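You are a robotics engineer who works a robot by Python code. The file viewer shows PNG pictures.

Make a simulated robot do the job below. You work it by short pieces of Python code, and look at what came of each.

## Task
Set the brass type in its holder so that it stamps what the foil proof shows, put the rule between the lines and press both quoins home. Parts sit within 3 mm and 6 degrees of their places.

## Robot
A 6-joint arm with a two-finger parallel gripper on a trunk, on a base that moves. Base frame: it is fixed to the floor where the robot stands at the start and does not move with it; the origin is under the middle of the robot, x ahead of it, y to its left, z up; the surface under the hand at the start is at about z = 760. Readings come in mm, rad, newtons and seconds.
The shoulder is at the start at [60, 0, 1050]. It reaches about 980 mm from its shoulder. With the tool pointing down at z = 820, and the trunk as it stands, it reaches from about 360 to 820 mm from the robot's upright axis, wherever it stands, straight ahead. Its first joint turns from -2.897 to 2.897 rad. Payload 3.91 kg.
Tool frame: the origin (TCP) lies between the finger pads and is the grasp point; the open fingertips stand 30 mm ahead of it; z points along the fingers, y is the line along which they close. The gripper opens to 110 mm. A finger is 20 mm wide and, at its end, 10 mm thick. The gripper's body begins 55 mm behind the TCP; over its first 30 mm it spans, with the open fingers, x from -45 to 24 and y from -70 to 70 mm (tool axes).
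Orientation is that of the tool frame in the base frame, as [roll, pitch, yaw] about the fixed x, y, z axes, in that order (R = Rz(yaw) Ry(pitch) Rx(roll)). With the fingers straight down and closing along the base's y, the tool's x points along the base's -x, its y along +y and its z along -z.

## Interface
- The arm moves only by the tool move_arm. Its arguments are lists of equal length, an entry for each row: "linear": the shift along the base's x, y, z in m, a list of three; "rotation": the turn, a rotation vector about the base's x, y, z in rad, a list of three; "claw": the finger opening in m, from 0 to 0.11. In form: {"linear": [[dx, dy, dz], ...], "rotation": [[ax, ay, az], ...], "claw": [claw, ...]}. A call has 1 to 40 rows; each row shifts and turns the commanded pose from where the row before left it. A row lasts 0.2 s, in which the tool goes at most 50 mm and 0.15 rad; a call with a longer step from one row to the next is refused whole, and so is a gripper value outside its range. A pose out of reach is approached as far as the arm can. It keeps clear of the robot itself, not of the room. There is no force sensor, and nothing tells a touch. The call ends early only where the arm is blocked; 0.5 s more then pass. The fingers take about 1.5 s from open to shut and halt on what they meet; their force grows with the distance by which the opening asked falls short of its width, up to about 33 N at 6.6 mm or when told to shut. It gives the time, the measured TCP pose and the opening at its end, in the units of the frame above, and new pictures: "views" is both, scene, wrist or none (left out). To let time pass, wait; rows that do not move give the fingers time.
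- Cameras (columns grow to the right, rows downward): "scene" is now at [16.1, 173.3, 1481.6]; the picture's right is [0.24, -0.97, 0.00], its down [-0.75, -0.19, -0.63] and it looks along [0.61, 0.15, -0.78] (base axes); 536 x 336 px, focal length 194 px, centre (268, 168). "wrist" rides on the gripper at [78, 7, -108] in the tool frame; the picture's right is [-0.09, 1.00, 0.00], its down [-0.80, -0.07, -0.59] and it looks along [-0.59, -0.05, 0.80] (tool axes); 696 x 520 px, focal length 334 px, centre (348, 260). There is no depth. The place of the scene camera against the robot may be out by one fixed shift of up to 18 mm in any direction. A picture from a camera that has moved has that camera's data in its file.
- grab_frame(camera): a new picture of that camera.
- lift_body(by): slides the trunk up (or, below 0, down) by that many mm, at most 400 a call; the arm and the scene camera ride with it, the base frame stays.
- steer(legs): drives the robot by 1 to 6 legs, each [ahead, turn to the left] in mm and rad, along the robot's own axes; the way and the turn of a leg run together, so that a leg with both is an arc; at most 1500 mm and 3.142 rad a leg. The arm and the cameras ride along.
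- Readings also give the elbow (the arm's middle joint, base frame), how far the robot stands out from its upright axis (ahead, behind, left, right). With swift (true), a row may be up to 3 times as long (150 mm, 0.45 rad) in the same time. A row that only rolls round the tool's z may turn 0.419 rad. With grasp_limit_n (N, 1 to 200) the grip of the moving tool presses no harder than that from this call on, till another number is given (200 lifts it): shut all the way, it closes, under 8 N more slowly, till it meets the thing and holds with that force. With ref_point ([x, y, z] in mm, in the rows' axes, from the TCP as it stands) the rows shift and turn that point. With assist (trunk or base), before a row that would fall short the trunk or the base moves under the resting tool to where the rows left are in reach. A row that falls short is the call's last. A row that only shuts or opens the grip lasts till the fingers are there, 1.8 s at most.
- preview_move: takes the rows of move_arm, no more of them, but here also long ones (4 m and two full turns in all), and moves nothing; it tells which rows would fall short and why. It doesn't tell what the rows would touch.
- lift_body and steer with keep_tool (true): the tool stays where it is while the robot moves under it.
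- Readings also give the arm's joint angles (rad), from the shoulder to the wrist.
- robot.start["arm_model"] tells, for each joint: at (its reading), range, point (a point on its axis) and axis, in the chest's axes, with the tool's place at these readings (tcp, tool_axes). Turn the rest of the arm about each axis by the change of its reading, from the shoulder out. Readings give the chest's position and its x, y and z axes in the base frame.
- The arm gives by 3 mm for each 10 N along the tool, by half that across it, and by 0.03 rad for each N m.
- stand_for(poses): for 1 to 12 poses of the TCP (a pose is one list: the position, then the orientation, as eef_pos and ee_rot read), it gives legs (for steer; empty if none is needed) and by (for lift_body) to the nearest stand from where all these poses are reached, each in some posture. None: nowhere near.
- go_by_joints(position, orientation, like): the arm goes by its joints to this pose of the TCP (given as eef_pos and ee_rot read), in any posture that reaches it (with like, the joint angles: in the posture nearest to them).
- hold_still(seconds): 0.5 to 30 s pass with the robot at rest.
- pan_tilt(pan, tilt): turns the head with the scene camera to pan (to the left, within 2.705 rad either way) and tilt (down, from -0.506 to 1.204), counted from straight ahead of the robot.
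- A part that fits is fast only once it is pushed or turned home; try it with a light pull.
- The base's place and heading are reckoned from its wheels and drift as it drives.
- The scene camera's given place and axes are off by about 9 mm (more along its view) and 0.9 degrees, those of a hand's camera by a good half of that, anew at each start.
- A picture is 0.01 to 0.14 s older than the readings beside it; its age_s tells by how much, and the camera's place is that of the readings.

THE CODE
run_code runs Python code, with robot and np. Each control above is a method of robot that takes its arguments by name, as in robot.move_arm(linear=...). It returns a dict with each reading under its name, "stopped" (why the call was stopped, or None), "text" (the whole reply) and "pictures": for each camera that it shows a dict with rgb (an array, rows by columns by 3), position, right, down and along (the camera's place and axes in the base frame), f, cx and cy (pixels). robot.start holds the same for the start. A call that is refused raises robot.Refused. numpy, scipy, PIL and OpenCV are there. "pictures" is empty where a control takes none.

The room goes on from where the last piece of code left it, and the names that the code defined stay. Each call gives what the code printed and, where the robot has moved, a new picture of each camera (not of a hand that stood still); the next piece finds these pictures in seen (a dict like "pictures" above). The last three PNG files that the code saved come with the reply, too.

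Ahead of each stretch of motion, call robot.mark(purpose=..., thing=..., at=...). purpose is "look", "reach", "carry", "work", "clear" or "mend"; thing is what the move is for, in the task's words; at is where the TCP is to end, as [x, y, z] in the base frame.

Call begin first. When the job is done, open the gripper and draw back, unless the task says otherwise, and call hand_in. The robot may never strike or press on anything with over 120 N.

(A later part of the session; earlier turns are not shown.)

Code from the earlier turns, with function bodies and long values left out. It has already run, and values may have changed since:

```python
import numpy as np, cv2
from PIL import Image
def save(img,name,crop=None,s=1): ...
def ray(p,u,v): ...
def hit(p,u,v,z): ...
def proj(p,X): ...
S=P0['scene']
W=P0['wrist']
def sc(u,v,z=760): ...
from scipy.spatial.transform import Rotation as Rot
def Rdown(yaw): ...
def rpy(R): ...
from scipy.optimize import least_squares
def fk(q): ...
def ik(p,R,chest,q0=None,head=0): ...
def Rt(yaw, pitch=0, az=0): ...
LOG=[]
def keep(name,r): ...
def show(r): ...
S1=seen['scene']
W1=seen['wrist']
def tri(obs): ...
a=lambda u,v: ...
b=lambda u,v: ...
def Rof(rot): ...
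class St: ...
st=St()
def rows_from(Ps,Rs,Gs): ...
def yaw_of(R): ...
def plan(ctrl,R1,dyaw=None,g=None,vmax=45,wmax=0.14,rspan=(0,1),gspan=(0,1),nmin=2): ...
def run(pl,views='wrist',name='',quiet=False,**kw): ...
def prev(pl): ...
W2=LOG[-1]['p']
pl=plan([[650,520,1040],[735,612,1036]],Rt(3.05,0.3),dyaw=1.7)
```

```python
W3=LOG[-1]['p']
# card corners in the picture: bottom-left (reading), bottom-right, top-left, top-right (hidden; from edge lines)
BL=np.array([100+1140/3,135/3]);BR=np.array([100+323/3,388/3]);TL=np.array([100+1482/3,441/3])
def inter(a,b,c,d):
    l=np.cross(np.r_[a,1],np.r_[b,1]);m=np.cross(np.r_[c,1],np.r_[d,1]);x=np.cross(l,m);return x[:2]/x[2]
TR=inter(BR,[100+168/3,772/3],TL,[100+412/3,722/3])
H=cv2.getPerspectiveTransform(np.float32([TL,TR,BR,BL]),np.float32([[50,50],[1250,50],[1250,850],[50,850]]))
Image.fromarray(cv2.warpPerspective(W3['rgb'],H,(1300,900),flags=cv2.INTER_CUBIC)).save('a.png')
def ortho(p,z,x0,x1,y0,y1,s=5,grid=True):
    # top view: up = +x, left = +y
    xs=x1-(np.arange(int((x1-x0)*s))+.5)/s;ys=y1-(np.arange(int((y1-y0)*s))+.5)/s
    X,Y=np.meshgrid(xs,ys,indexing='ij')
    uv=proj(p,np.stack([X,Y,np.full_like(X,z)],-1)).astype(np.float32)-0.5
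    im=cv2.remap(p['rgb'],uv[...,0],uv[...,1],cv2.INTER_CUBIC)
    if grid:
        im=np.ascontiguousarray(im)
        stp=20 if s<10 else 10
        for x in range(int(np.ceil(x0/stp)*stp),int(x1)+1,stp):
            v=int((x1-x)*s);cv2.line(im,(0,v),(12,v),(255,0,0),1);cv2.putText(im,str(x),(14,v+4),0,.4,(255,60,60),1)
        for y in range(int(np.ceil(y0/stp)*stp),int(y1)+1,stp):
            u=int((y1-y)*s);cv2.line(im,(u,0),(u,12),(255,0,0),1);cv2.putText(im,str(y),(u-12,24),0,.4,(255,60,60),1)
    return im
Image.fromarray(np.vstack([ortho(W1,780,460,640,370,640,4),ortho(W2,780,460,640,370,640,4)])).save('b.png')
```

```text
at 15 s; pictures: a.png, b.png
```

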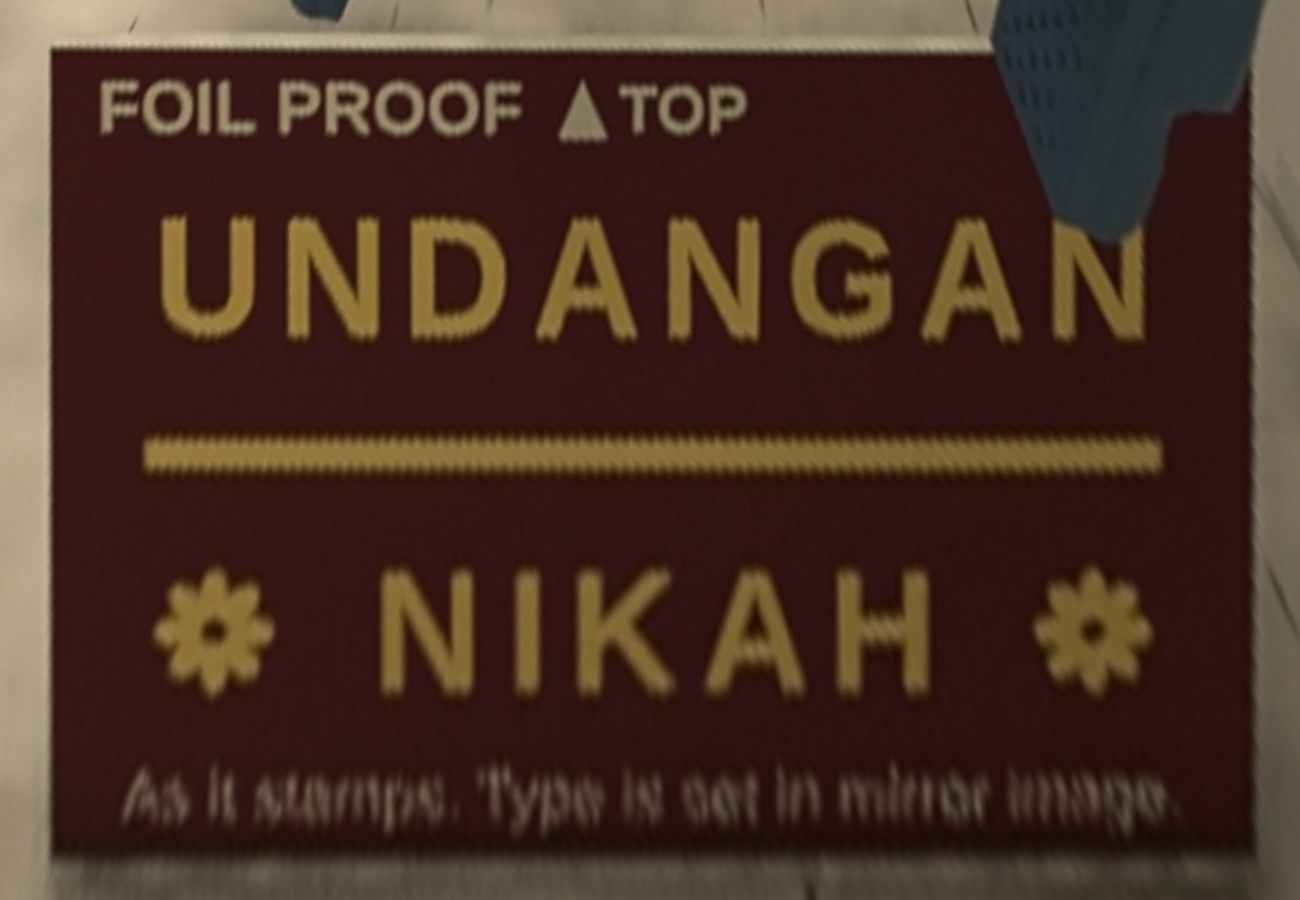

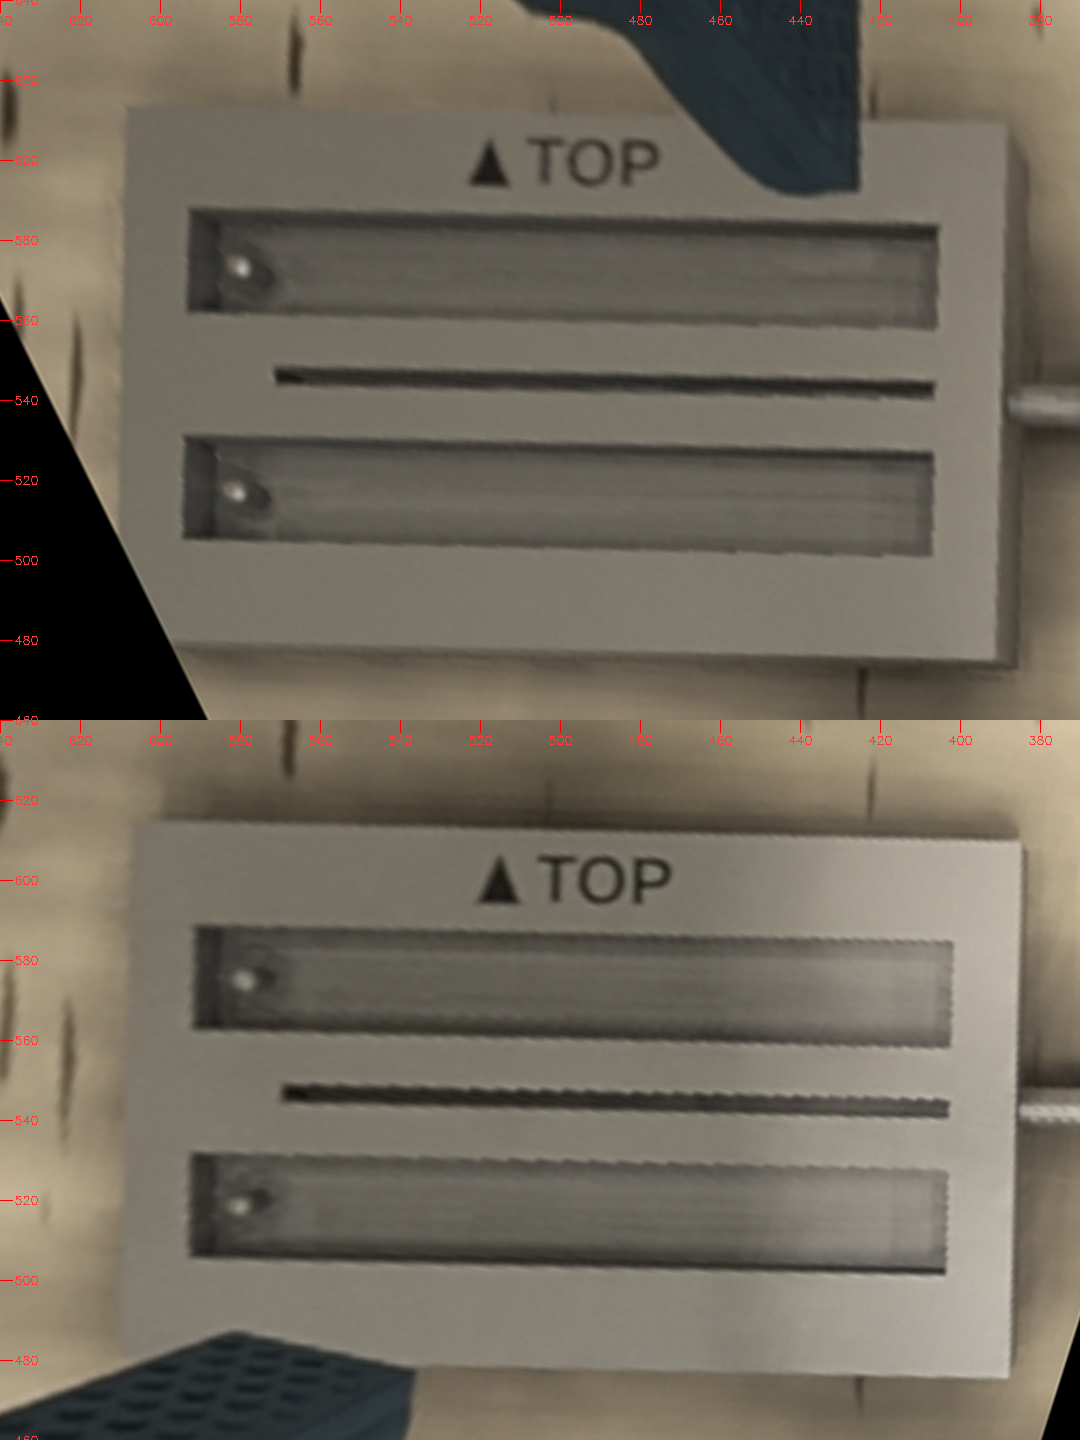

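```python
Image.fromarray(ortho(W1,786,420,760,-80,290,3.5)).save('a.png')
Image.fromarray(ortho(W,786,420,760,-80,290,3.5)).save('b.png')
# camera in the tool frame as given
def cam_in_tool(L):
    R=Rof(L['rot']);p=L['p']
    return R.T@(p['position']-L['pos']),R.T@np.array([p['right'],p['down'],p['along']]).T
for L in LOG:
    t,Rc=cam_in_tool(L);print(L['name'],t.round(2),Rot.from_matrix(Rc).as_rotvec().round(4),L['p']['age_s'])
```

```text
start [  78.1     8.29 -108.48] [-0.4819 -0.5238  1.5949] 0.029
stand [  79.55    6.39 -108.24] [-0.4815 -0.5256  1.5974] 0.047
holder1 [  78.53    8.11 -109.36] [-0.484  -0.5264  1.597 ] 0.037
proof [  76.4     7.8  -109.21] [-0.4821 -0.5258  1.598 ] 0.041
at 15 s; pictures: a.png, b.png
```

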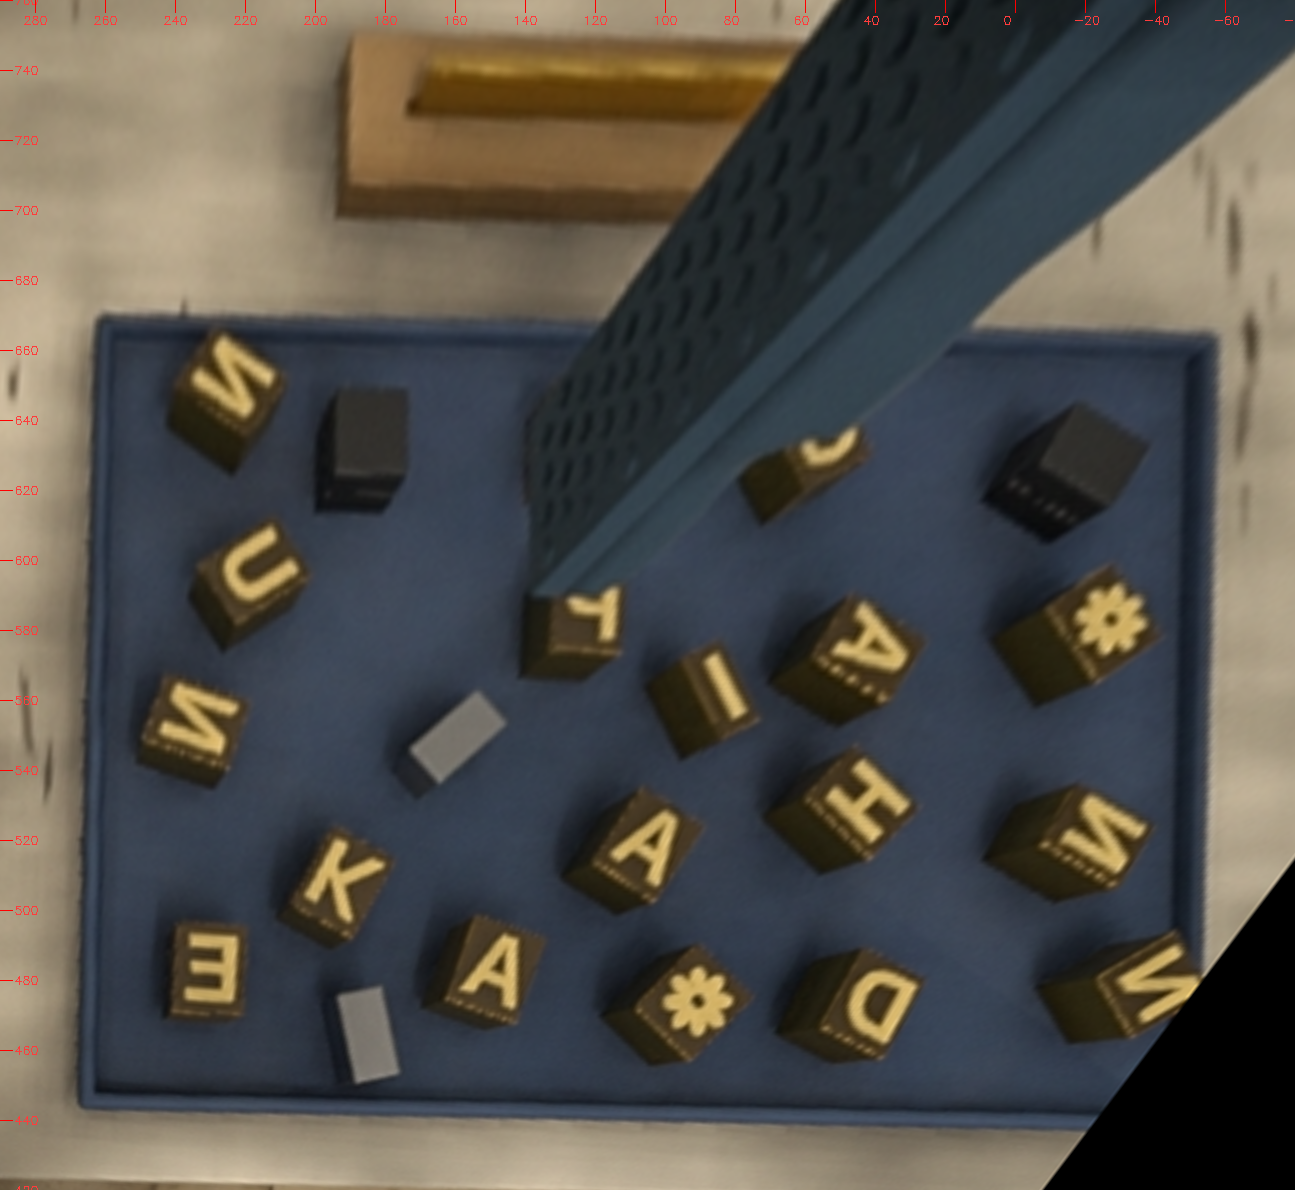

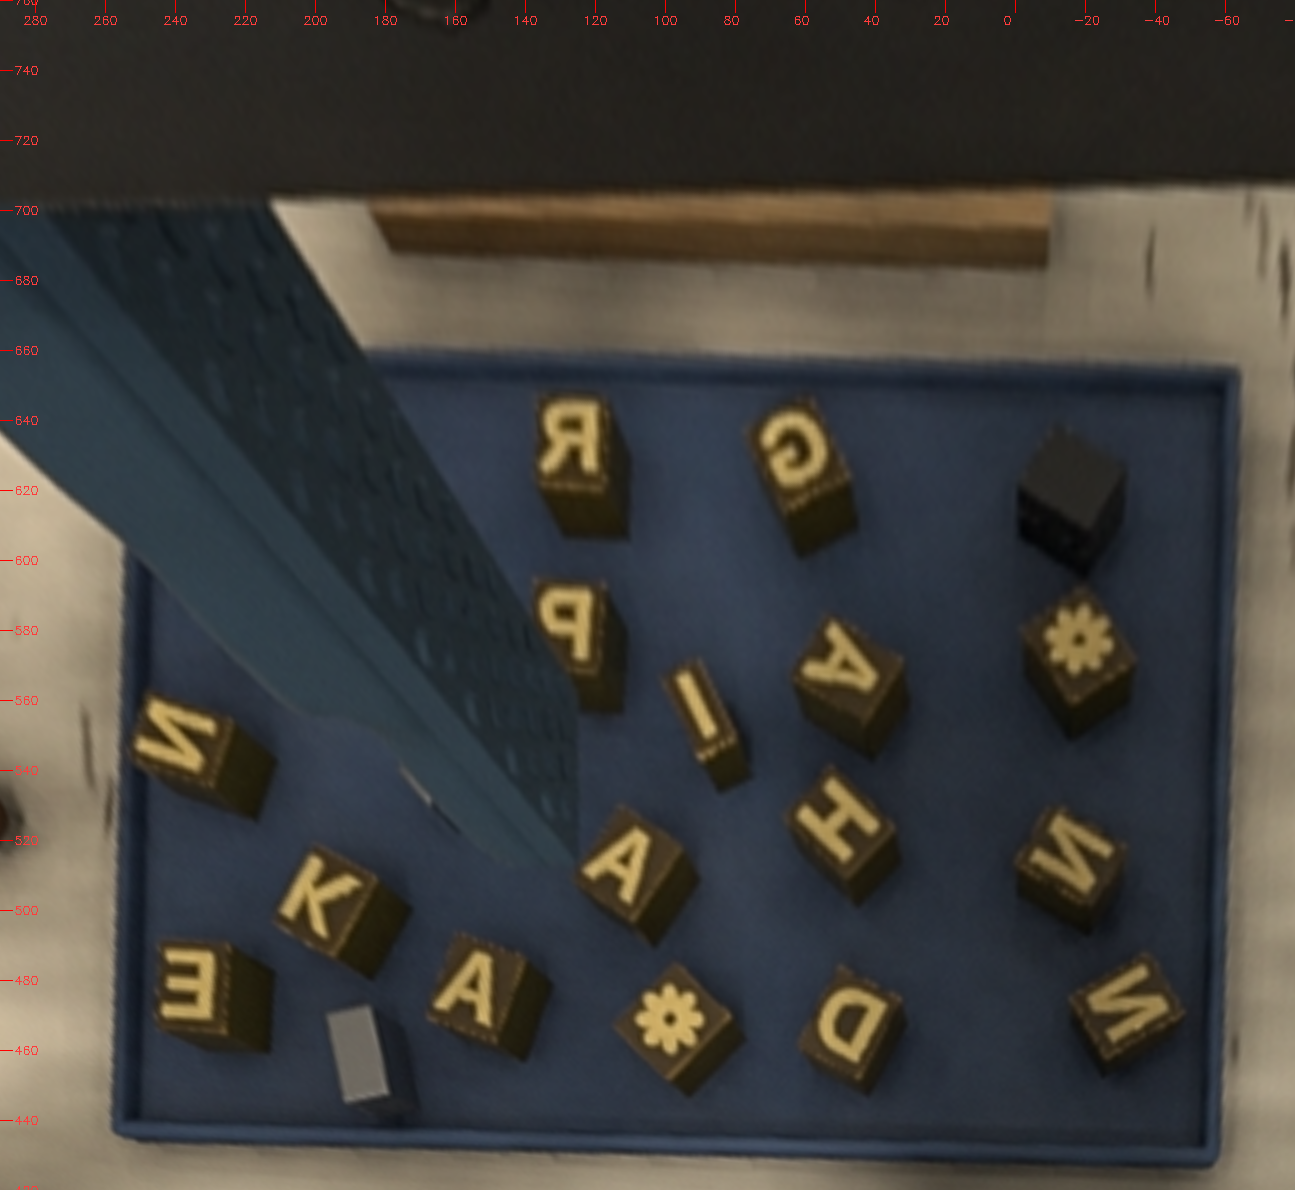

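```python
for L in LOG: L.setdefault('cmd',None)
LOG[2]['cmd']=(np.array([590,430,1000.]),Rdown(1.35));LOG[3]['cmd']=(st.p.copy(),st.R.copy())
def keep(name,r):
    if 'wrist' in r['pictures']: LOG.append(dict(name=name,pos=np.array(r['eef_pos']),rot=np.array(r['ee_rot']),gap=r['finger_gap'],p=r['pictures']['wrist'],cmd=(st.p.copy(),st.R.copy()),q=np.array(r['joint angles']),chest=np.array(r['chest position'])))
robot.mark(purpose="reach",thing="the brass type U (passing over the holder)",at=[597,217,850])
pl=plan([[600,560,1040],[555,455,880]],Rdown(1.75),dyaw=-1.3)
print(len(pl[0]));prev(pl)
r=run(pl,name='holder2')
W4=LOG[-1]['p']
Image.fromarray(ortho(W4,780,460,640,370,640,5)).save('a.png')
```

```text
11
every row is in reach
holder2 t 18.1 pos [555.0, 456.1, 880.7] err [0.  1.1 0.7] rerr [ 0.0005  0.0027 -0.0064] gap 110.0 q [-0.353, 0.496, 0.0, 2.108, 0.005, 0.538, -1.403] chest z 1050.0
at 18 s; pictures: scene, wrist, a.png
```

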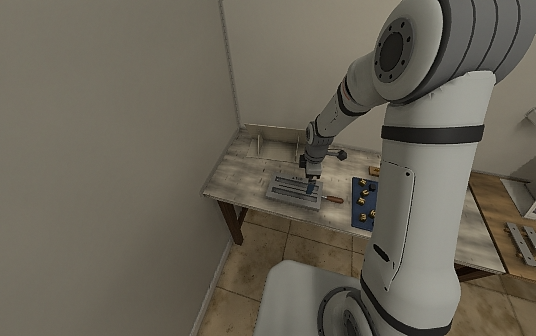

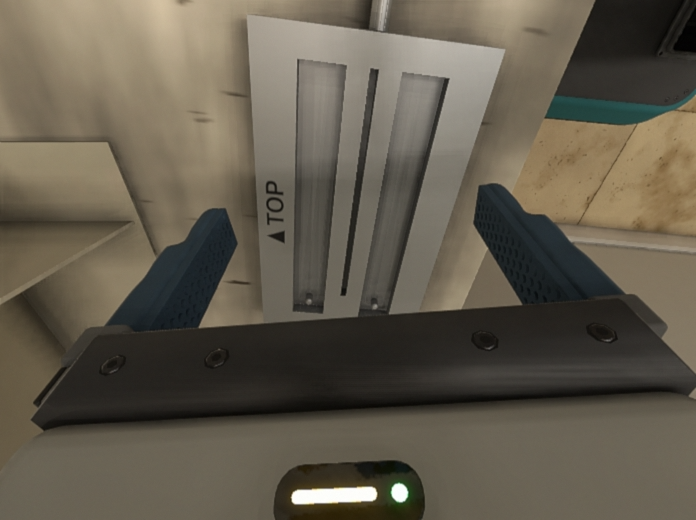

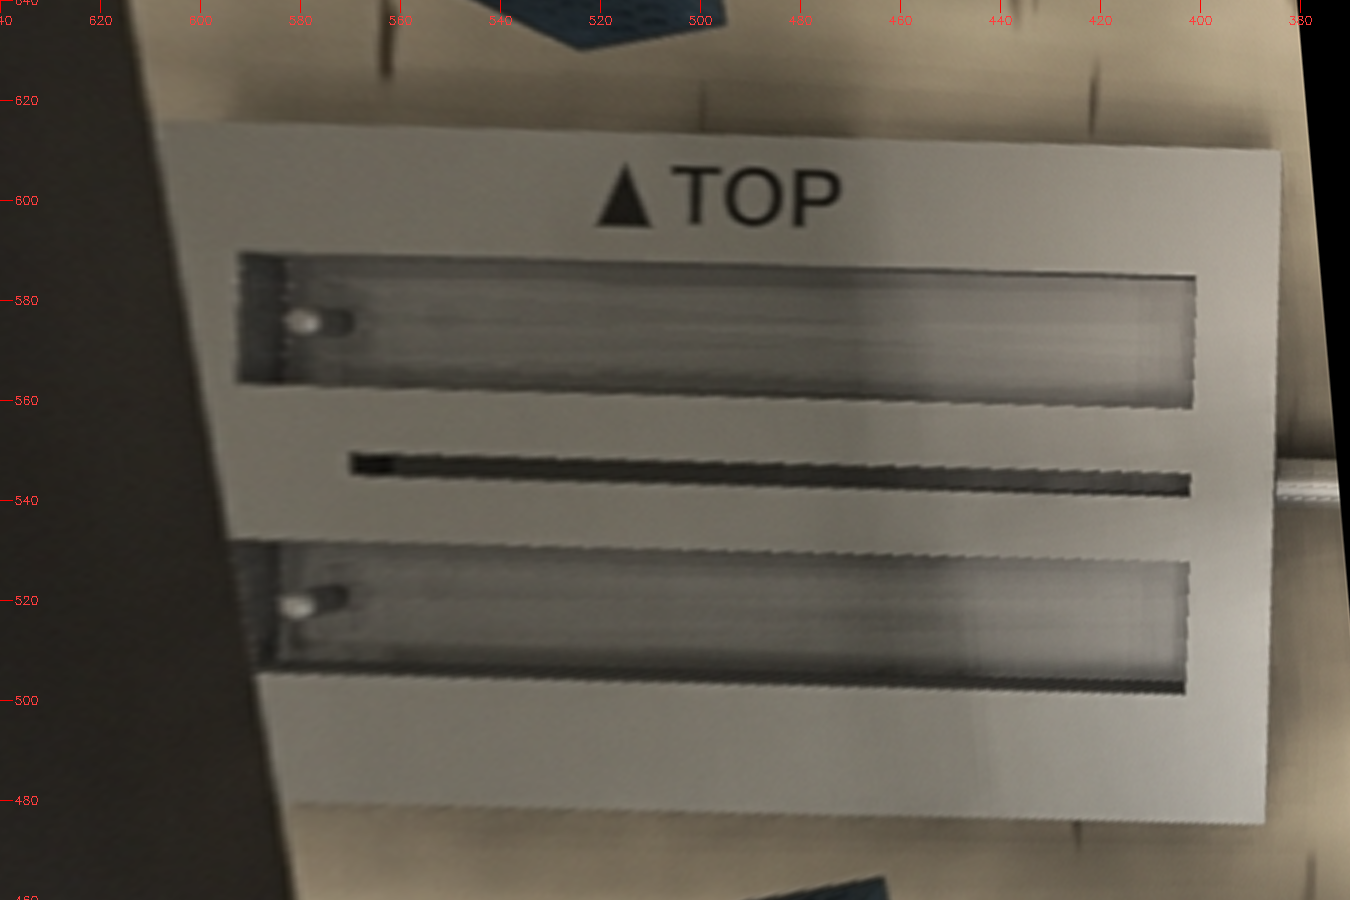

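```python
pl=plan([[585,300,885],[596,219,852]],Rdown(np.radians(128)),g=38)
r=run(pl,name='hoverU')
W5=LOG[-1]['p']
Image.fromarray(ortho(W5,790,520,680,140,300,7)).save('a.png')
```

```text
hoverU t 20.0 pos [595.3, 219.9, 853.1] err [-0.7  0.9  1.1] rerr [-0.0004 -0.0011 -0.0024] gap 38.4 q [0.178, 0.588, 0.0, 2.042, 0.002, 0.51, -2.417] chest z 1049.9
at 20 s; pictures: scene, wrist, a.png
```

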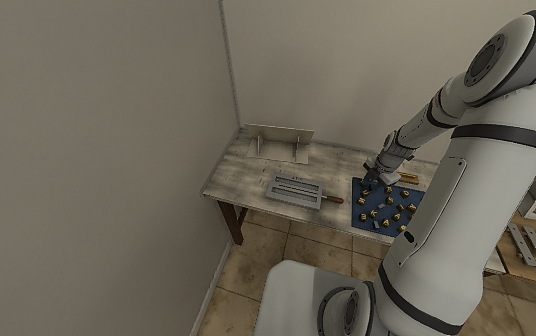

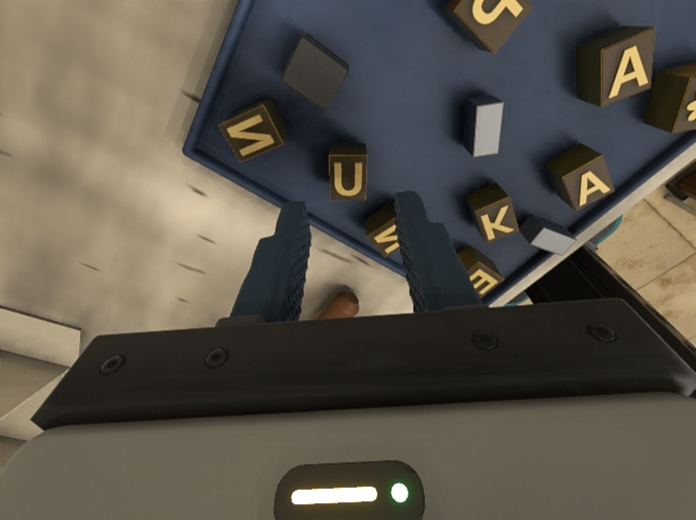

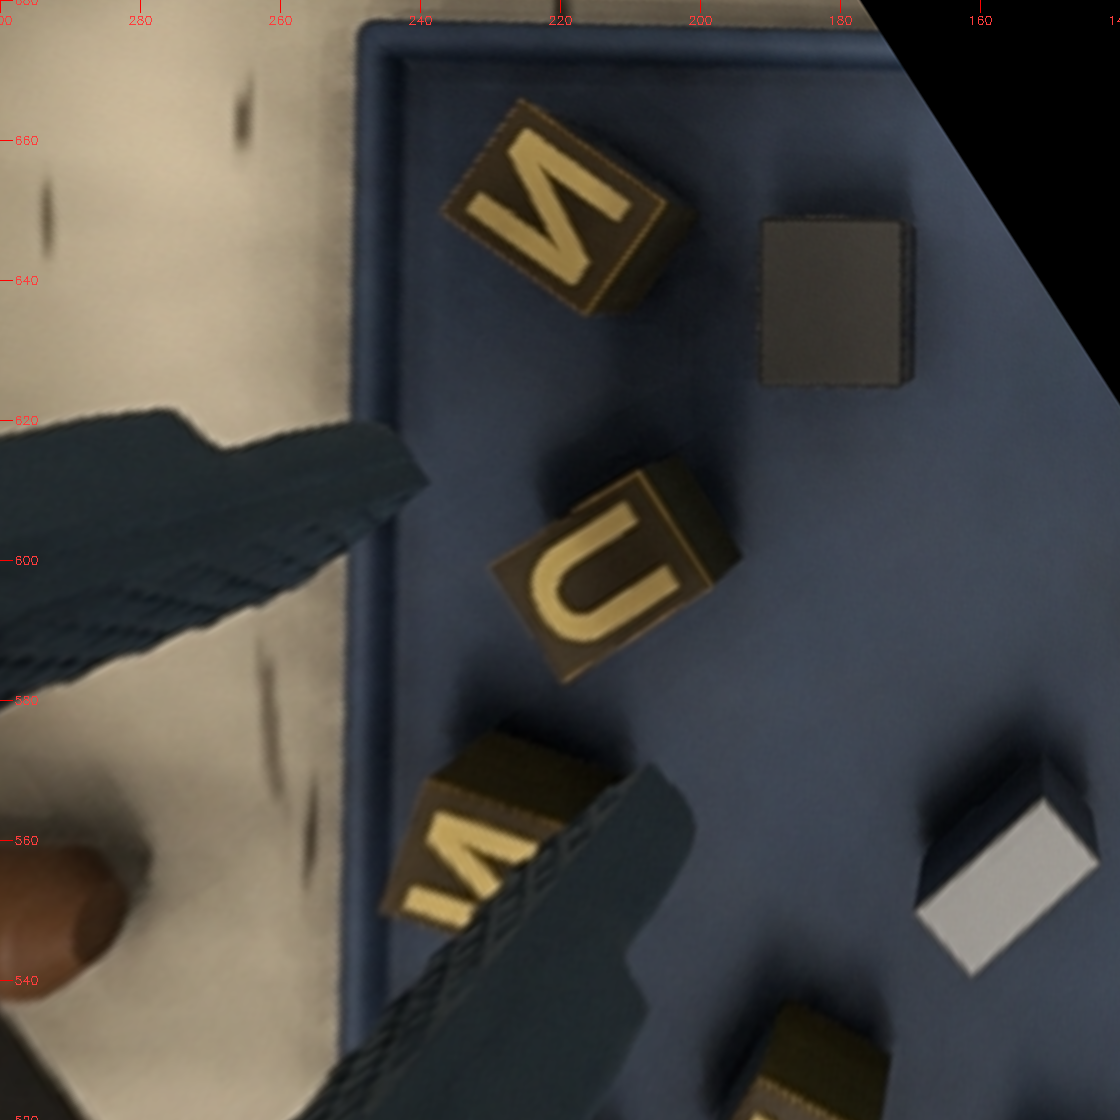

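```python
def zoom(img,u0,v0,w,h,s,gam=0.6,pts=None):
    a=img[v0:v0+h,u0:u0+w].astype(np.float32)/255
    a=(np.clip(cv2.resize(a,None,fx=s,fy=s,interpolation=cv2.INTER_CUBIC),0,1)**gam*255).astype(np.uint8)
    for u in range((u0//10+1)*10,u0+w,10):
        cv2.line(a,(int((u-u0)*s),0),(int((u-u0)*s),8),(255,0,0),1);cv2.putText(a,str(u),(int((u-u0)*s)-12,20),0,.4,(255,0,0),1)
    for v in range((v0//10+1)*10,v0+h,10):
        cv2.line(a,(0,int((v-v0)*s)),(8,int((v-v0)*s)),(255,0,0),1);cv2.putText(a,str(v),(10,int((v-v0)*s)+4),0,.4,(255,0,0),1)
    if pts is not None:
        for u,v in pts: cv2.circle(a,(int((u-u0)*s),int((v-v0)*s)),2,(0,255,0),-1)
    return a
t_c=np.mean([cam_in_tool(L)[0] for L in LOG],0);R_c=Rot.from_matrix([cam_in_tool(L)[1] for L in LOG]).mean().as_matrix()
print(t_c,R_c)
def camT(t=None,R=None,f=333.5):
    t=t_c if t is None else t;R=R_c if R is None else R
    return dict(position=t,right=R[:,0],down=R[:,1],along=R[:,2],f=f,cx=348.,cy=260.)
def tips(g): return proj(camT(),[[sx*10,sy*(g/2+o),30] for sx in(-1,1) for sy in(-1,1) for o in (0,10)])
im=np.vstack([np.hstack([zoom(W4['rgb'],180,190,70,70,10,pts=tips(110)),zoom(W4['rgb'],460,170,70,70,10,pts=tips(110))]),
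 np.hstack([zoom(W5['rgb'],260,185,70,70,10,pts=tips(38.2)),zoom(W5['rgb'],380,180,70,70,10,pts=tips(38.2))])])
Image.fromarray(im).save('a.png')
Image.fromarray(zoom(W5['rgb'],210,130,290,200,5,gam=0.5)).save('b.png')
```

```text
[  77.7679006     7.92761471 -108.17998201] [[-8.77659743e-02 -8.00924812e-01 -5.92297712e-01]
 [ 9.96141101e-01 -7.06860659e-02 -5.20229431e-02]
 [-2.00729243e-04 -5.94577940e-01  8.04037955e-01]]
at 20 s; pictures: a.png, b.png
```

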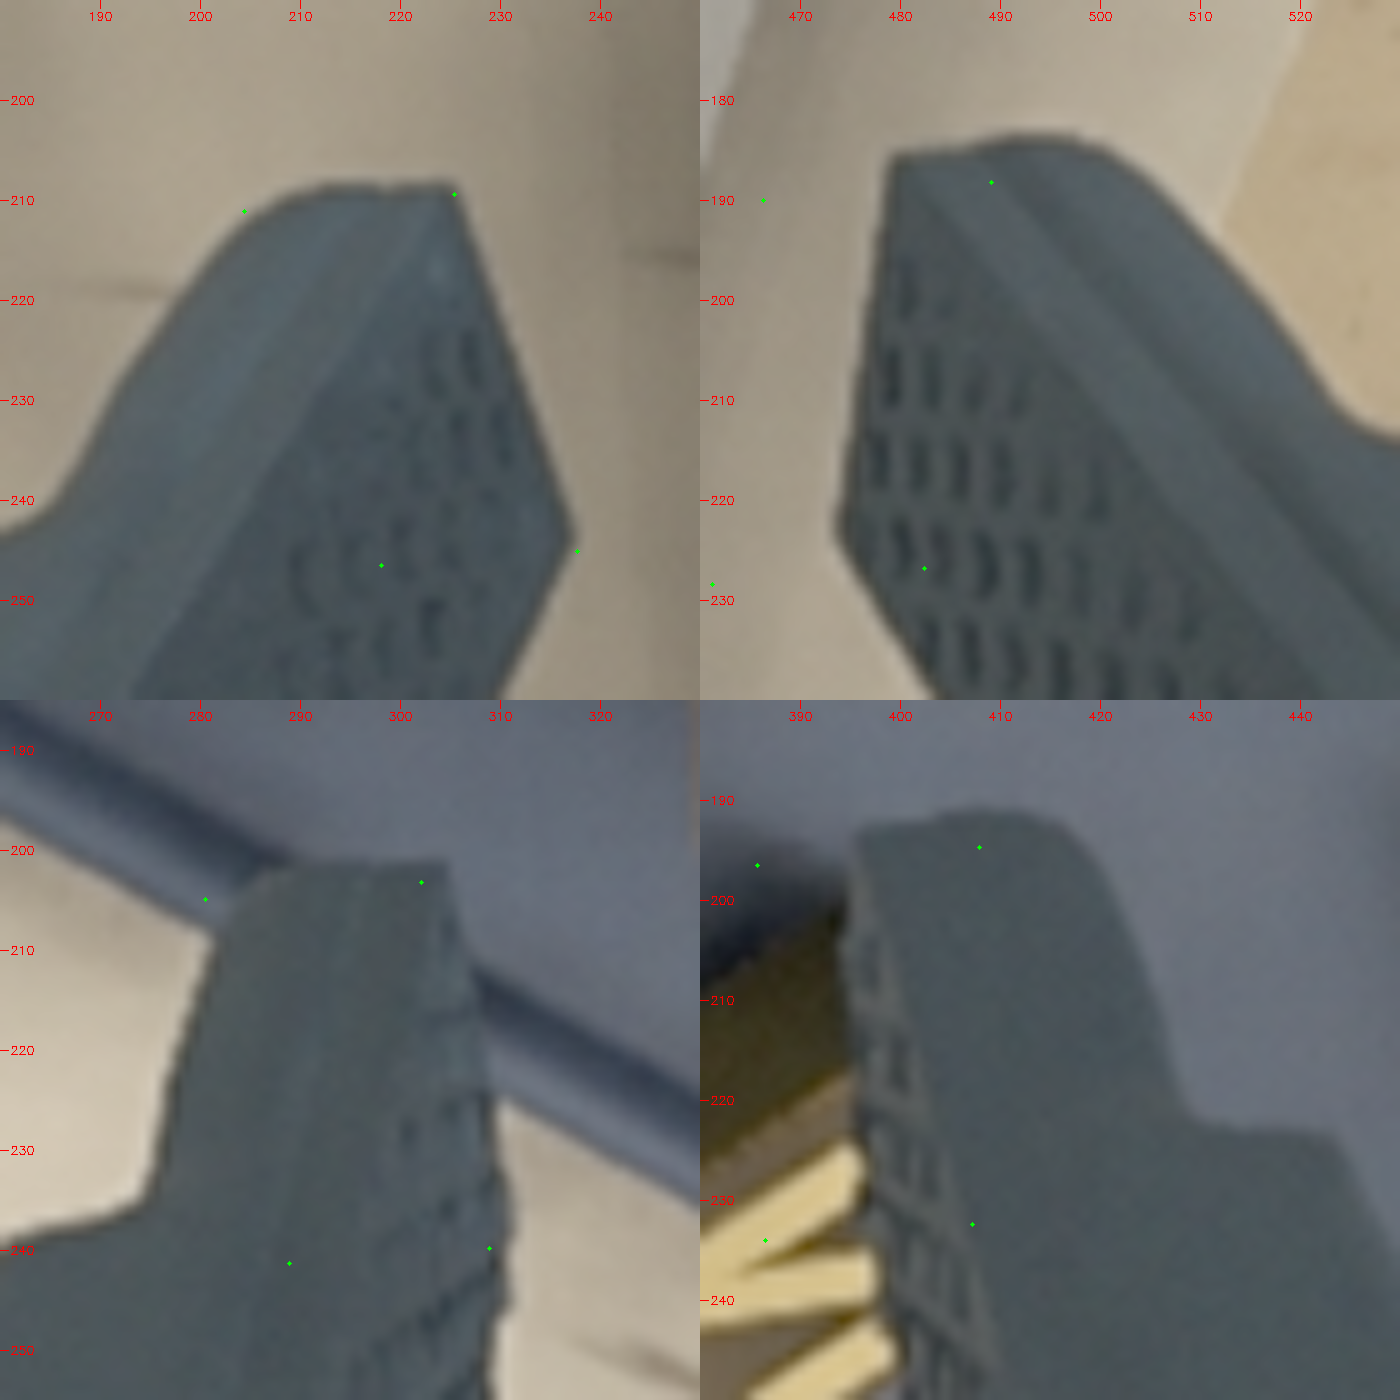

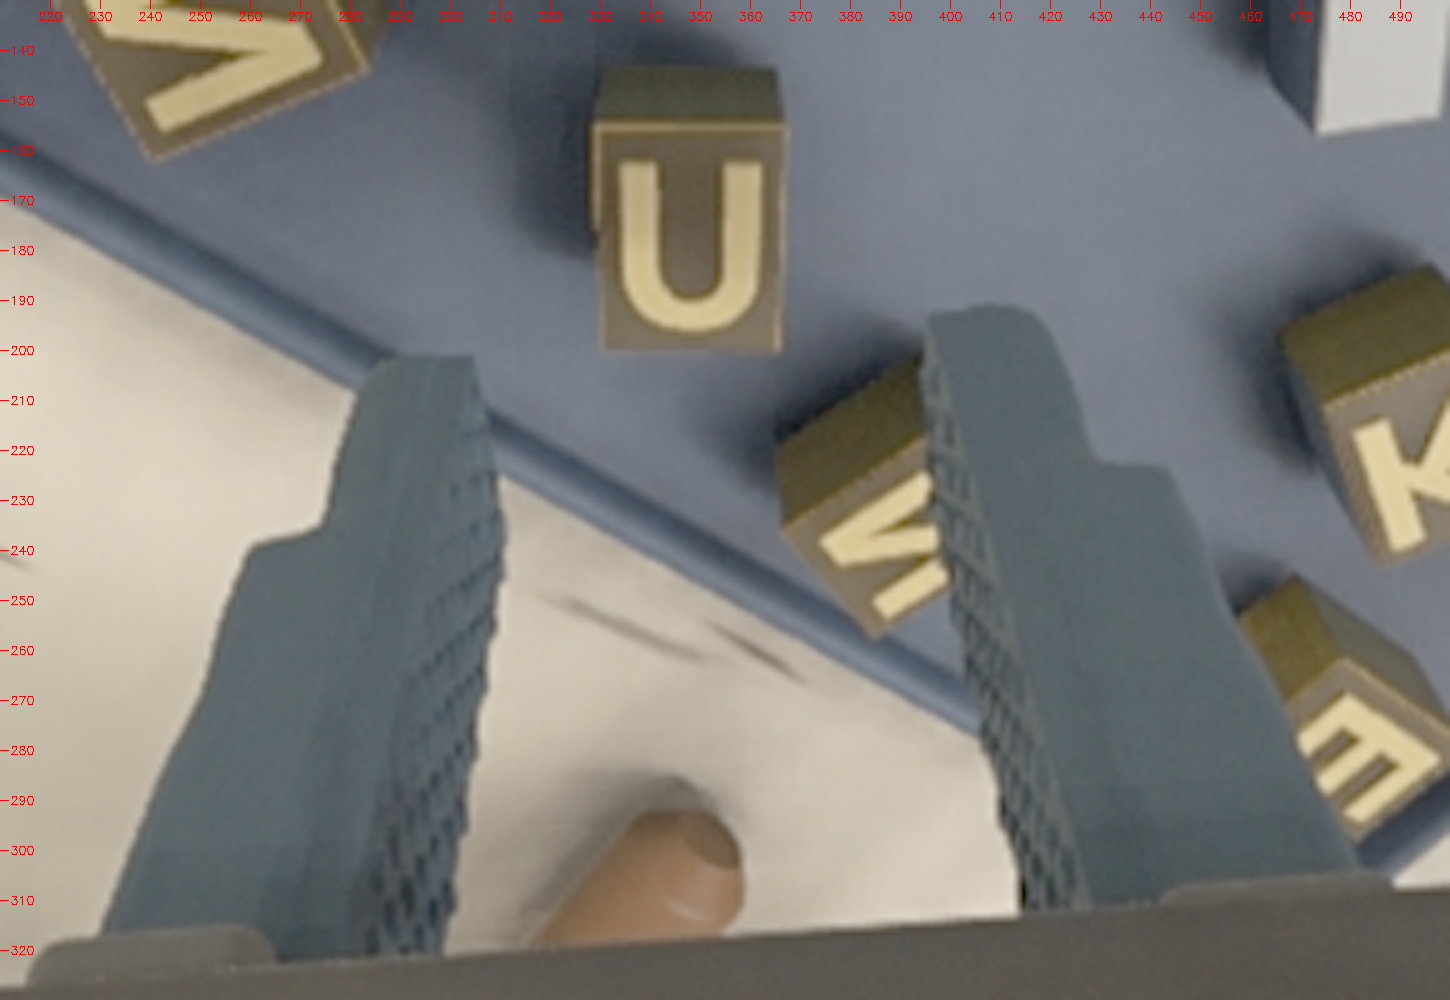

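```python
from scipy.ndimage import map_coordinates, gaussian_filter1d
def pose_est(L):
    """mean of the tool pose as read and as given by the camera's place"""
    p=L['p'];Rw=np.array([p['right'],p['down'],p['along']]).T
    R2=Rw@R_c.T;R1=Rof(L['rot'])
    R=Rot.from_matrix([R1,R2]).mean().as_matrix()
    return 0.5*(L['pos']+p['position']-R@t_c),R
for L in LOG:
    L['gray']=cv2.cvtColor(L['p']['rgb'],cv2.COLOR_RGB2GRAY).astype(np.float32)
    P,R=pose_est(L);L['P'],L['R']=P,R
    if L.get('cmd'): print(L['name'],(P-L['cmd'][0]).round(2),Rot.from_matrix(R@L['cmd'][1].T).as_rotvec().round(4), (L['pos']-P).round(2))
def grip_mask(gap,cam):
    m=np.zeros((520,696),np.uint8)
    cv2.fillPoly(m,[np.int32([[0,400],[60,345],[85,322],[632,290],[696,330],[696,520],[0,520]])],1)
    for sy in(-1,1):
        for pts_ in ([[sx*11,sy*(gap/2+o),z] for sx in(-1,1) for o,z in((0,31),(13,31),(0,0),(16,0))],[[sx*12,sy*(gap/2+o),z] for sx in(-1,1) for o,z in((0,10),(22,10),(0,-50),(30,-50))]):
            cv2.fillConvexPoly(m,cv2.convexHull(np.int32(proj(cam,pts_))),1)
    return cv2.dilate(m,np.ones((7,7),np.uint8))
def world_cam(P,R,t,Rc,f=333.5):
    M=R@Rc
    return dict(position=P+R@t,right=M[:,0],down=M[:,1],along=M[:,2],f=f,cx=348.,cy=260.)
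def edge_pts(gray,mask,cam,A,B,sign=0,rad=2.5,seg=8,trim=2.5,ridge=False,thr=2.0):
    """edge points along A->B; the normal is to the right of the direction in the picture; sign of the slope along it"""
    a,b=proj(cam,A),proj(cam,B);Ln=np.linalg.norm(b-a)
    if Ln<2*trim+3: return np.zeros((0,2))
    d=(b-a)/Ln;n=np.array([-d[1],d[0]]);k=max(1,int((Ln-2*trim)/seg));out=[]
    es=np.linspace(trim,Ln-trim,k+1);o=np.arange(-rad-2,rad+2.01,0.1)
    for i in range(k):
        ss=np.linspace(es[i],es[i+1],10);c=a+ss[:,None]*d
        if c[:,0].min()<5 or c[:,0].max()>690 or c[:,1].min()<5 or c[:,1].max()>514: continue
        if mask is not None and mask[c[:,1].astype(int),c[:,0].astype(int)].any(): continue
        Q=c[:,None,:]+o[None,:,None]*n
        pr=map_coordinates(gray,[Q[...,1]-.5,Q[...,0]-.5],order=1).mean(0)
        if ridge: g=-gaussian_filter1d(pr,7,order=2)*100
        else:
            g=gaussian_filter1d(pr,5,order=1)*10
            g=np.abs(g) if sign==0 else g*sign
        g[np.abs(o)>rad]=-1e9;j=np.argmax(g)
        if g[j]<thr or abs(o[j])>rad-0.15: continue
        out.append(c.mean(0)+o[j]*n)
    return np.array(out).reshape(-1,2)
def line_res(cam,A,B,q):
    a,b=proj(cam,A),proj(cam,B);d=(b-a)/np.linalg.norm(b-a)
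    return (q-a)@np.array([-d[1],d[0]])
# fingers first
FING=[(110,1,-1,225.5,208.0),(110,-1,-1,237.6,244.0),(110,1,1,479.0,185.4),(110,-1,1,473.3,222.8),(38.2,1,-1,304.5,201.1),(38.2,1,1,395.6,193.0)]
def fres(cam,hw,off,zt=30):
    return np.concatenate([proj(cam,[sx*hw,sy*(g/2+off),zt])-[u,v] for g,sx,sy,u,v in FING])
def f(x):
    cam=camT(t_c+x[:3],Rot.from_rotvec(x[3:6]).as_matrix()@R_c)
    return np.r_[fres(cam,x[6],x[7])/0.3,x[:3]/5,x[3:6]/0.008,(x[6]-10)/0.5]
r_=least_squares(f,np.r_[np.zeros(6),10,1]);print(r_.x.round(4),r_.fun.round(1))
x0f=r_.x
```

```text
holder1 [ 0.41 -0.11  0.62] [-0.002   0.0014  0.0025] [ 0.19  0.31 -0.62]
proof [-0.89  0.83  0.69] [ 0.0011 -0.0005 -0.0054] [ 0.79 -0.13 -0.29]
holder2 [-0.44  1.36  0.12] [ 0.0014  0.0025 -0.0059] [ 0.44 -0.26  0.58]
hoverU [-1.05  1.19  0.41] [-0.0002 -0.002  -0.0033] [ 0.35 -0.29  0.69]
[-3.5109e+00 -3.7872e+00  3.5135e+00 -9.1000e-03  4.0000e-04  7.2000e-03
  9.5025e+00  1.0542e+00] [-0.4  1.3  0.3 -1.5 -0.3 -0.7  0.1  1.5  0.1  0.1  0.2 -0.7 -0.7 -0.8
  0.7 -1.1  0.1  0.9 -1. ]
at 20 s; pictures: none, as the robot has not moved
```

```python
# manual corners (from the top views), turned back into pixels
def o2px(p,z,x1,y1,s,pts_): return [proj(p,[x1-v/s,y1-u/s,z]) if u is not None else None for u,v in pts_]
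N_=(None,None)
# order: outer FL(far-left),FR,NR,NL ; ch1 FL,FR,NR,NL ; slot ; ch2
obsH={1:o2px(W1,780,640,640,4,[(127,105),(1008,124),(996,660),N_,(189,209),(938,226),(936,329),(187,311),(275,368),(935,382),(934,397),(275,383),(184,435),(934,452),(932,556),(182,538)]),
 2:o2px(W2,780,640,640,4,[(u,v-720) if u else N_ for u,v in [(132,822),(1022,840),(1009,1379),N_,(193,925),(953,941),(950,1048),(191,1028),(283,1084),(950,1101),(949,1117),(282,1101),(191,1152),(947,1169),(945,1275),(189,1256)]]),
 4:o2px(W4,780,640,640,5,[N_,(1281,151),(1265,824),N_,(239,252),(1196,276),(1193,409),(237,383),(350,452),(1191,474),(1190,497),(349,474),N_,(1190,562),(1186,695),N_]),
 3:[np.array([100+851/3,831/3]),None,None,None,np.array([100+899/3,886/3])]+[None]*11}
def holder_pts(h):
    x,y,th,z,aO,bO0,bO1,aC,wC,bC,wS,bS0,bS1=h
    ea=np.array([np.cos(th),np.sin(th),0]);eb=np.array([-np.sin(th),np.cos(th),0]);O=np.array([x,y,z])
    def rect(a0,a1,b0,b1): return [O+a1*ea+b1*eb,O+a1*ea+b0*eb,O+a0*ea+b0*eb,O+a0*ea+b1*eb]
    return np.array(rect(-aO,aO,bO0,bO1)+rect(aC-wC/2,aC+wC/2,0,bC)+rect(-wS/2,wS/2,bS0,bS1)+rect(-aC-wC/2,-aC+wC/2,0,bC))
h0=np.array([543,403,-0.022,780,67,-17,206,28.5,26,190,4.5,0,168])
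def cal_cam(x): return t_c+x[:3],Rot.from_rotvec(x[3:6]).as_matrix()@R_c
def vcam(L,x,d=np.zeros(6)):
    t,Rc=cal_cam(x);return world_cam(L['P']+d[:3],Rot.from_rotvec(d[3:]).as_matrix()@L['R'],t,Rc)
SP,SR=0.45,0.0012
def f(X):
    x=X[:8];h=X[8:21];D=X[21:].reshape(-1,6);HP=holder_pts(h)
    res=[fres(camT(*cal_cam(x)),x[6],x[7])/0.3,x[:3]/5,x[3:6]/0.008,[(x[6]-10)/0.7],(D/np.r_[[SP]*3,[SR]*3]).ravel()]
    for k,vi in enumerate([1,2,3,4]):
        cam=vcam(LOG[vi],x,D[k])
        for j,o in enumerate(obsH[vi]):
            if o is not None: res.append((proj(cam,HP[j])-o)/0.4)
    return np.concatenate(res)
r_=least_squares(f,np.r_[x0f,h0,np.zeros(24)]);X=r_.x
np.set_printoptions(suppress=True,linewidth=160)
sd=np.sqrt(np.diag(np.linalg.inv(r_.jac.T@r_.jac)))
print(X[:8].round(4),sd[:8].round(4));print(X[8:21].round(3),sd[8:21].round(3));print(X[21:].reshape(-1,6).round(4));print(np.sqrt(np.mean(r_.fun**2)))
cal=X[:8].copy();hold=X[8:21].copy();DD={vi:X[21:].reshape(-1,6)[k] for k,vi in enumerate([1,2,3,4])}
def pic(L,d=np.zeros(6)):
    c=vcam(L,cal,d);c['rgb']=L['p']['rgb'];return c
Image.fromarray(np.hstack([ortho(pic(LOG[1],DD[1]),790,440,680,130,270,5),ortho(pic(LOG[5]),790,440,680,130,270,5)])).save('a.png')
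```

```text
[-4.0066 -3.7224  3.0134 -0.0085  0.0049  0.0068  9.4937  1.1157] [0.3853 0.2635 0.3957 0.0014 0.002  0.0012 0.0719 0.1389]
[545.114 404.321  -0.032 781.44   66.188 -16.196 202.522  28.042  25.831 186.4     4.169   0.061 164.115] [0.307 0.306 0.001 0.947 0.223 0.132 0.504 0.104 0.152 0.43  0.184 0.128 0.418]
[[-0.0249  0.2932 -0.0676 -0.0002  0.0001 -0.0001]
 [-0.1112 -0.1149  0.1716  0.0005  0.0001 -0.0005]
 [ 0.2866 -0.0928 -0.1739 -0.0001 -0.0007  0.0001]
 [-0.1505 -0.0856  0.0699  0.0002 -0.0002  0.0011]]
0.620292572998416
at 20 s; pictures: a.png
```

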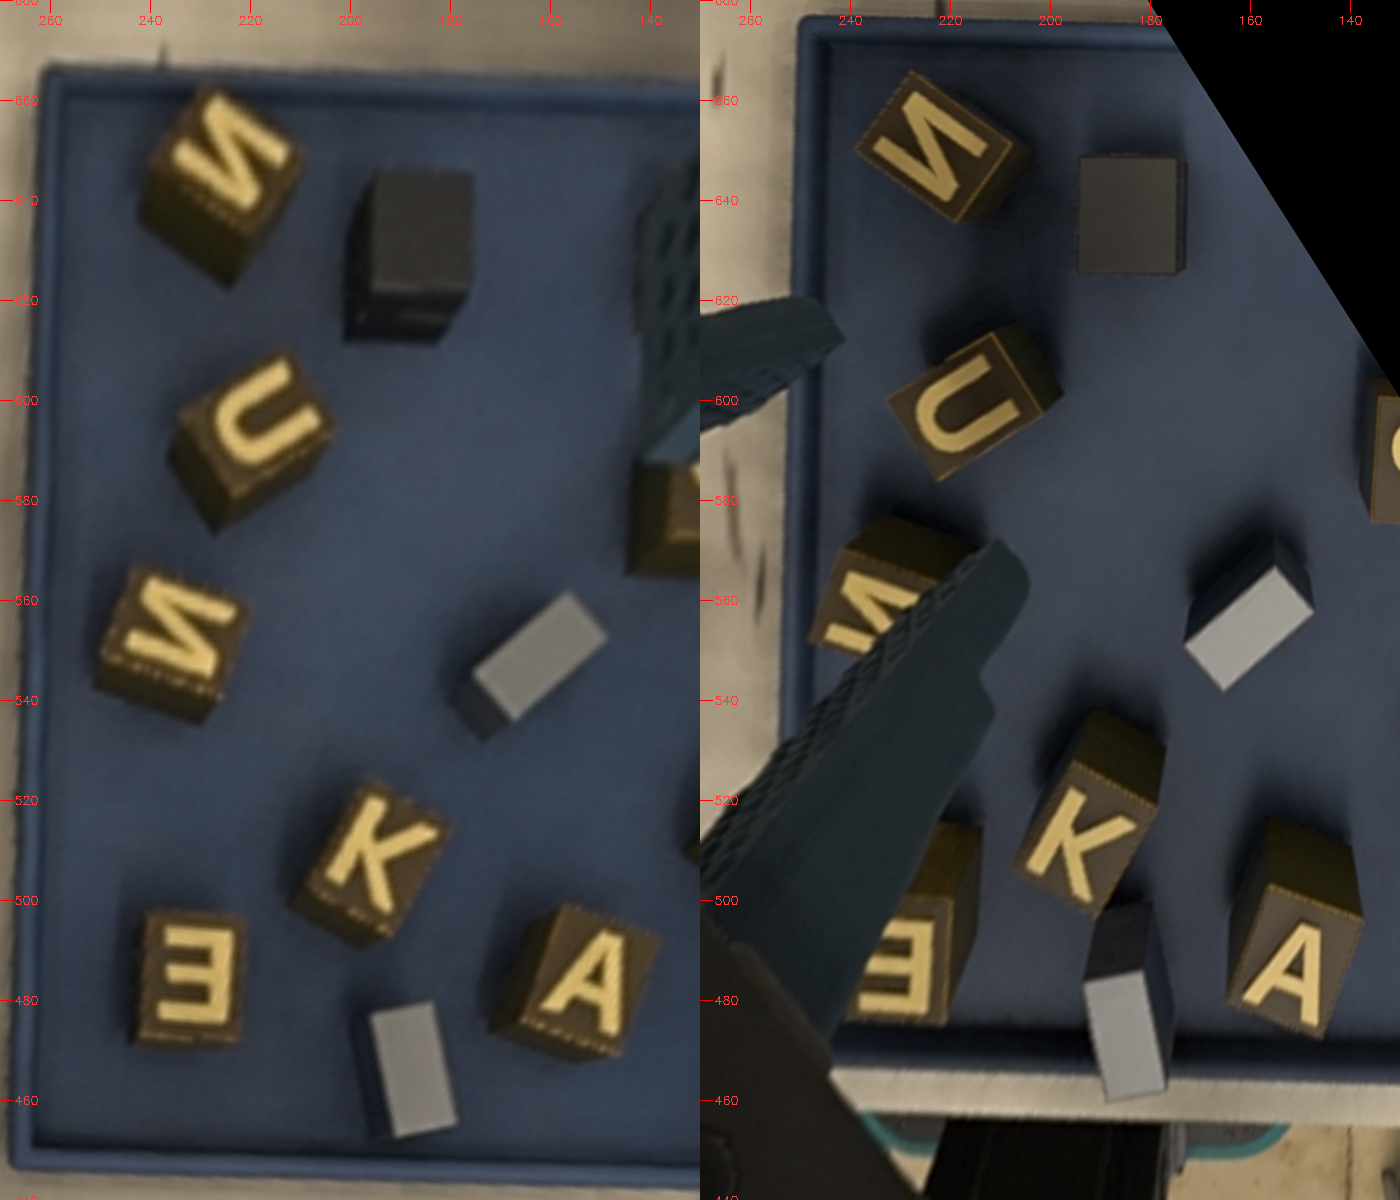

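```python
def patch(L,cam,c,hw,s=4,ang=0):
    g=(np.arange(int(2*hw*s))+.5)/s-hw
    A,B=np.meshgrid(g,g,indexing='ij')
    Xw=np.stack([c[0]-A,c[1]-B,np.full_like(A,c[2])],-1)
    uv=(proj(cam,Xw)-0.5).astype(np.float32)
    ok=uv[...,0].min()>1 and uv[...,0].max()<694 and uv[...,1].min()>1 and uv[...,1].max()<518 and ((np.array(c)-cam['position'])@cam['along']>0)
    if not ok: return None
    if L['mask'][uv[...,1].astype(int),uv[...,0].astype(int)].any(): return None
    return cv2.remap(L['gray'],uv[...,0],uv[...,1],cv2.INTER_CUBIC)
def subpix(C):
    i,j=np.unravel_index(C.argmax(),C.shape)
    if i in(0,C.shape[0]-1) or j in(0,C.shape[1]-1): return None
    di=.5*(C[i-1,j]-C[i+1,j])/(C[i-1,j]-2*C[i,j]+C[i+1,j]);dj=.5*(C[i,j-1]-C[i,j+1])/(C[i,j-1]-2*C[i,j]+C[i,j+1])
    return i+di,j+dj,C[i,j]
def match(La,ca,Lb,cb,c,hw,srch,s=4):
    A=patch(La,ca,c,hw,s);B=patch(Lb,cb,c,hw+srch,s)
    if A is None or B is None: return None
    hp=lambda I:cv2.GaussianBlur(I,(0,0),2)
    m=subpix(cv2.matchTemplate(hp(B),hp(A),cv2.TM_CCOEFF_NORMED))
    if m is None: return None
    return np.array([c[0]-(m[0]/s-srch),c[1]-(m[1]/s-srch),c[2]]),m[2]
for L in LOG: L['mask']=grip_mask(L['gap'],camT(*cal_cam(cal)))
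DD[5]=np.zeros(6)
cams={i:vcam(LOG[i],cal,DD[i]) for i in range(1,6)}
Image.fromarray(ortho(pic(LOG[1],DD[1]),760,430,880,230,720,2)).save('a.png')
# table marks: dark streak spots in each view
cands=[]
for i in range(1,6):
    g=LOG[i]['gray'];d=cv2.GaussianBlur(g,(0,0),5)-cv2.GaussianBlur(g,(0,0),1.2)
    loc=(d==cv2.dilate(d,np.ones((13,13))))&(d>14)&(LOG[i]['mask']==0)
    for v,u in zip(*np.nonzero(loc)):
        if ray(cams[i],u,v)[2]>-0.3: continue
        Xp=hit(cams[i],u+.5,v+.5,760)
        if not(450<Xp[0]<870 and 275<Xp[1]<850): continue
        if 460<Xp[0]<635 and 365<Xp[1]<630: continue
        if 520<Xp[0]<570 and Xp[1]<400: continue
        if Xp[0]>680 and Xp[1]>440: continue
        if all(np.linalg.norm(Xp-c[1])>10 for c in cands): cands.append((i,Xp))
feats=[]
for i,c in cands:
    ob={i:proj(cams[i],c)}
    for j in range(1,6):
        if j==i: continue
        m=match(LOG[i],cams[i],LOG[j],cams[j],c,10,4)
        if m and m[1]>0.85: ob[j]=proj(cams[j],m[0])
    if len(ob)>1: feats.append(('table',c,ob))
for n,c,hw in [('N',(650,224,792),8),('U',(599,217,792),8),('K',(509,194,792),8),('A',(484,150,792),8),('sp',(552,161,783),13),('sp2',(466,188,783),13)]:
    m=match(LOG[5],cams[5],LOG[1],cams[1],np.array(c,float),hw,4)
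    print(n,m)
    if m: feats.append((n,np.array(c,float),{5:proj(cams[5],c),1:proj(cams[1],m[0])}))
for n,c,ob in feats: print(n,list(ob),tri([(cams[j],*o) for j,o in ob.items()]).round(1))
```

```text
N (array([647.19128779, 224.83383633, 792.        ]), np.float32(0.95206773))
U (array([596.03296062, 217.93251355, 792.        ]), np.float32(0.9528374))
K None
A (array([480.21430505, 150.66100608, 792.        ]), np.float32(0.97300524))
sp (array([552.83101133, 159.81530062, 783.        ]), np.float32(0.9594942))
sp2 (array([467.43437527, 186.80344356, 783.        ]), np.float32(0.7796562))
table [1, 2, 3] [626.3 655.5 760. ]
table [1, 2, 3] [644.4 579.4 759.9]
table [1, 3] [674.9 659.4 760.2]
table [1, 2] [649.2 384.2 760. ]
table [1, 2] [655.  348.2 758.8]
table [1, 3] [652.  316.5 760.5]
table [1, 3, 5] [666.9 284.9 761. ]
table [1, 2, 5] [715.1 386.3 760.8]
table [2, 3] [782.  296.7 760.4]
table [2, 3] [829.9 302.4 760.1]
table [2, 3] [773.5 321.6 760.3]
table [2, 3] [819.4 324.7 760. ]
table [2, 3] [810.  330.3 760.1]
table [2, 3] [668.5 588.  759.6]
N [5, 1] [649.7 224.6 789. ]
U [5, 1] [598.  217.6 788.9]
A [5, 1] [480.8 149.5 788.7]
sp [5, 1] [552.5 160.7 784.3]
sp2 [5, 1] [467.4 187.5 784.6]
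at 20 s; pictures: a.png
```

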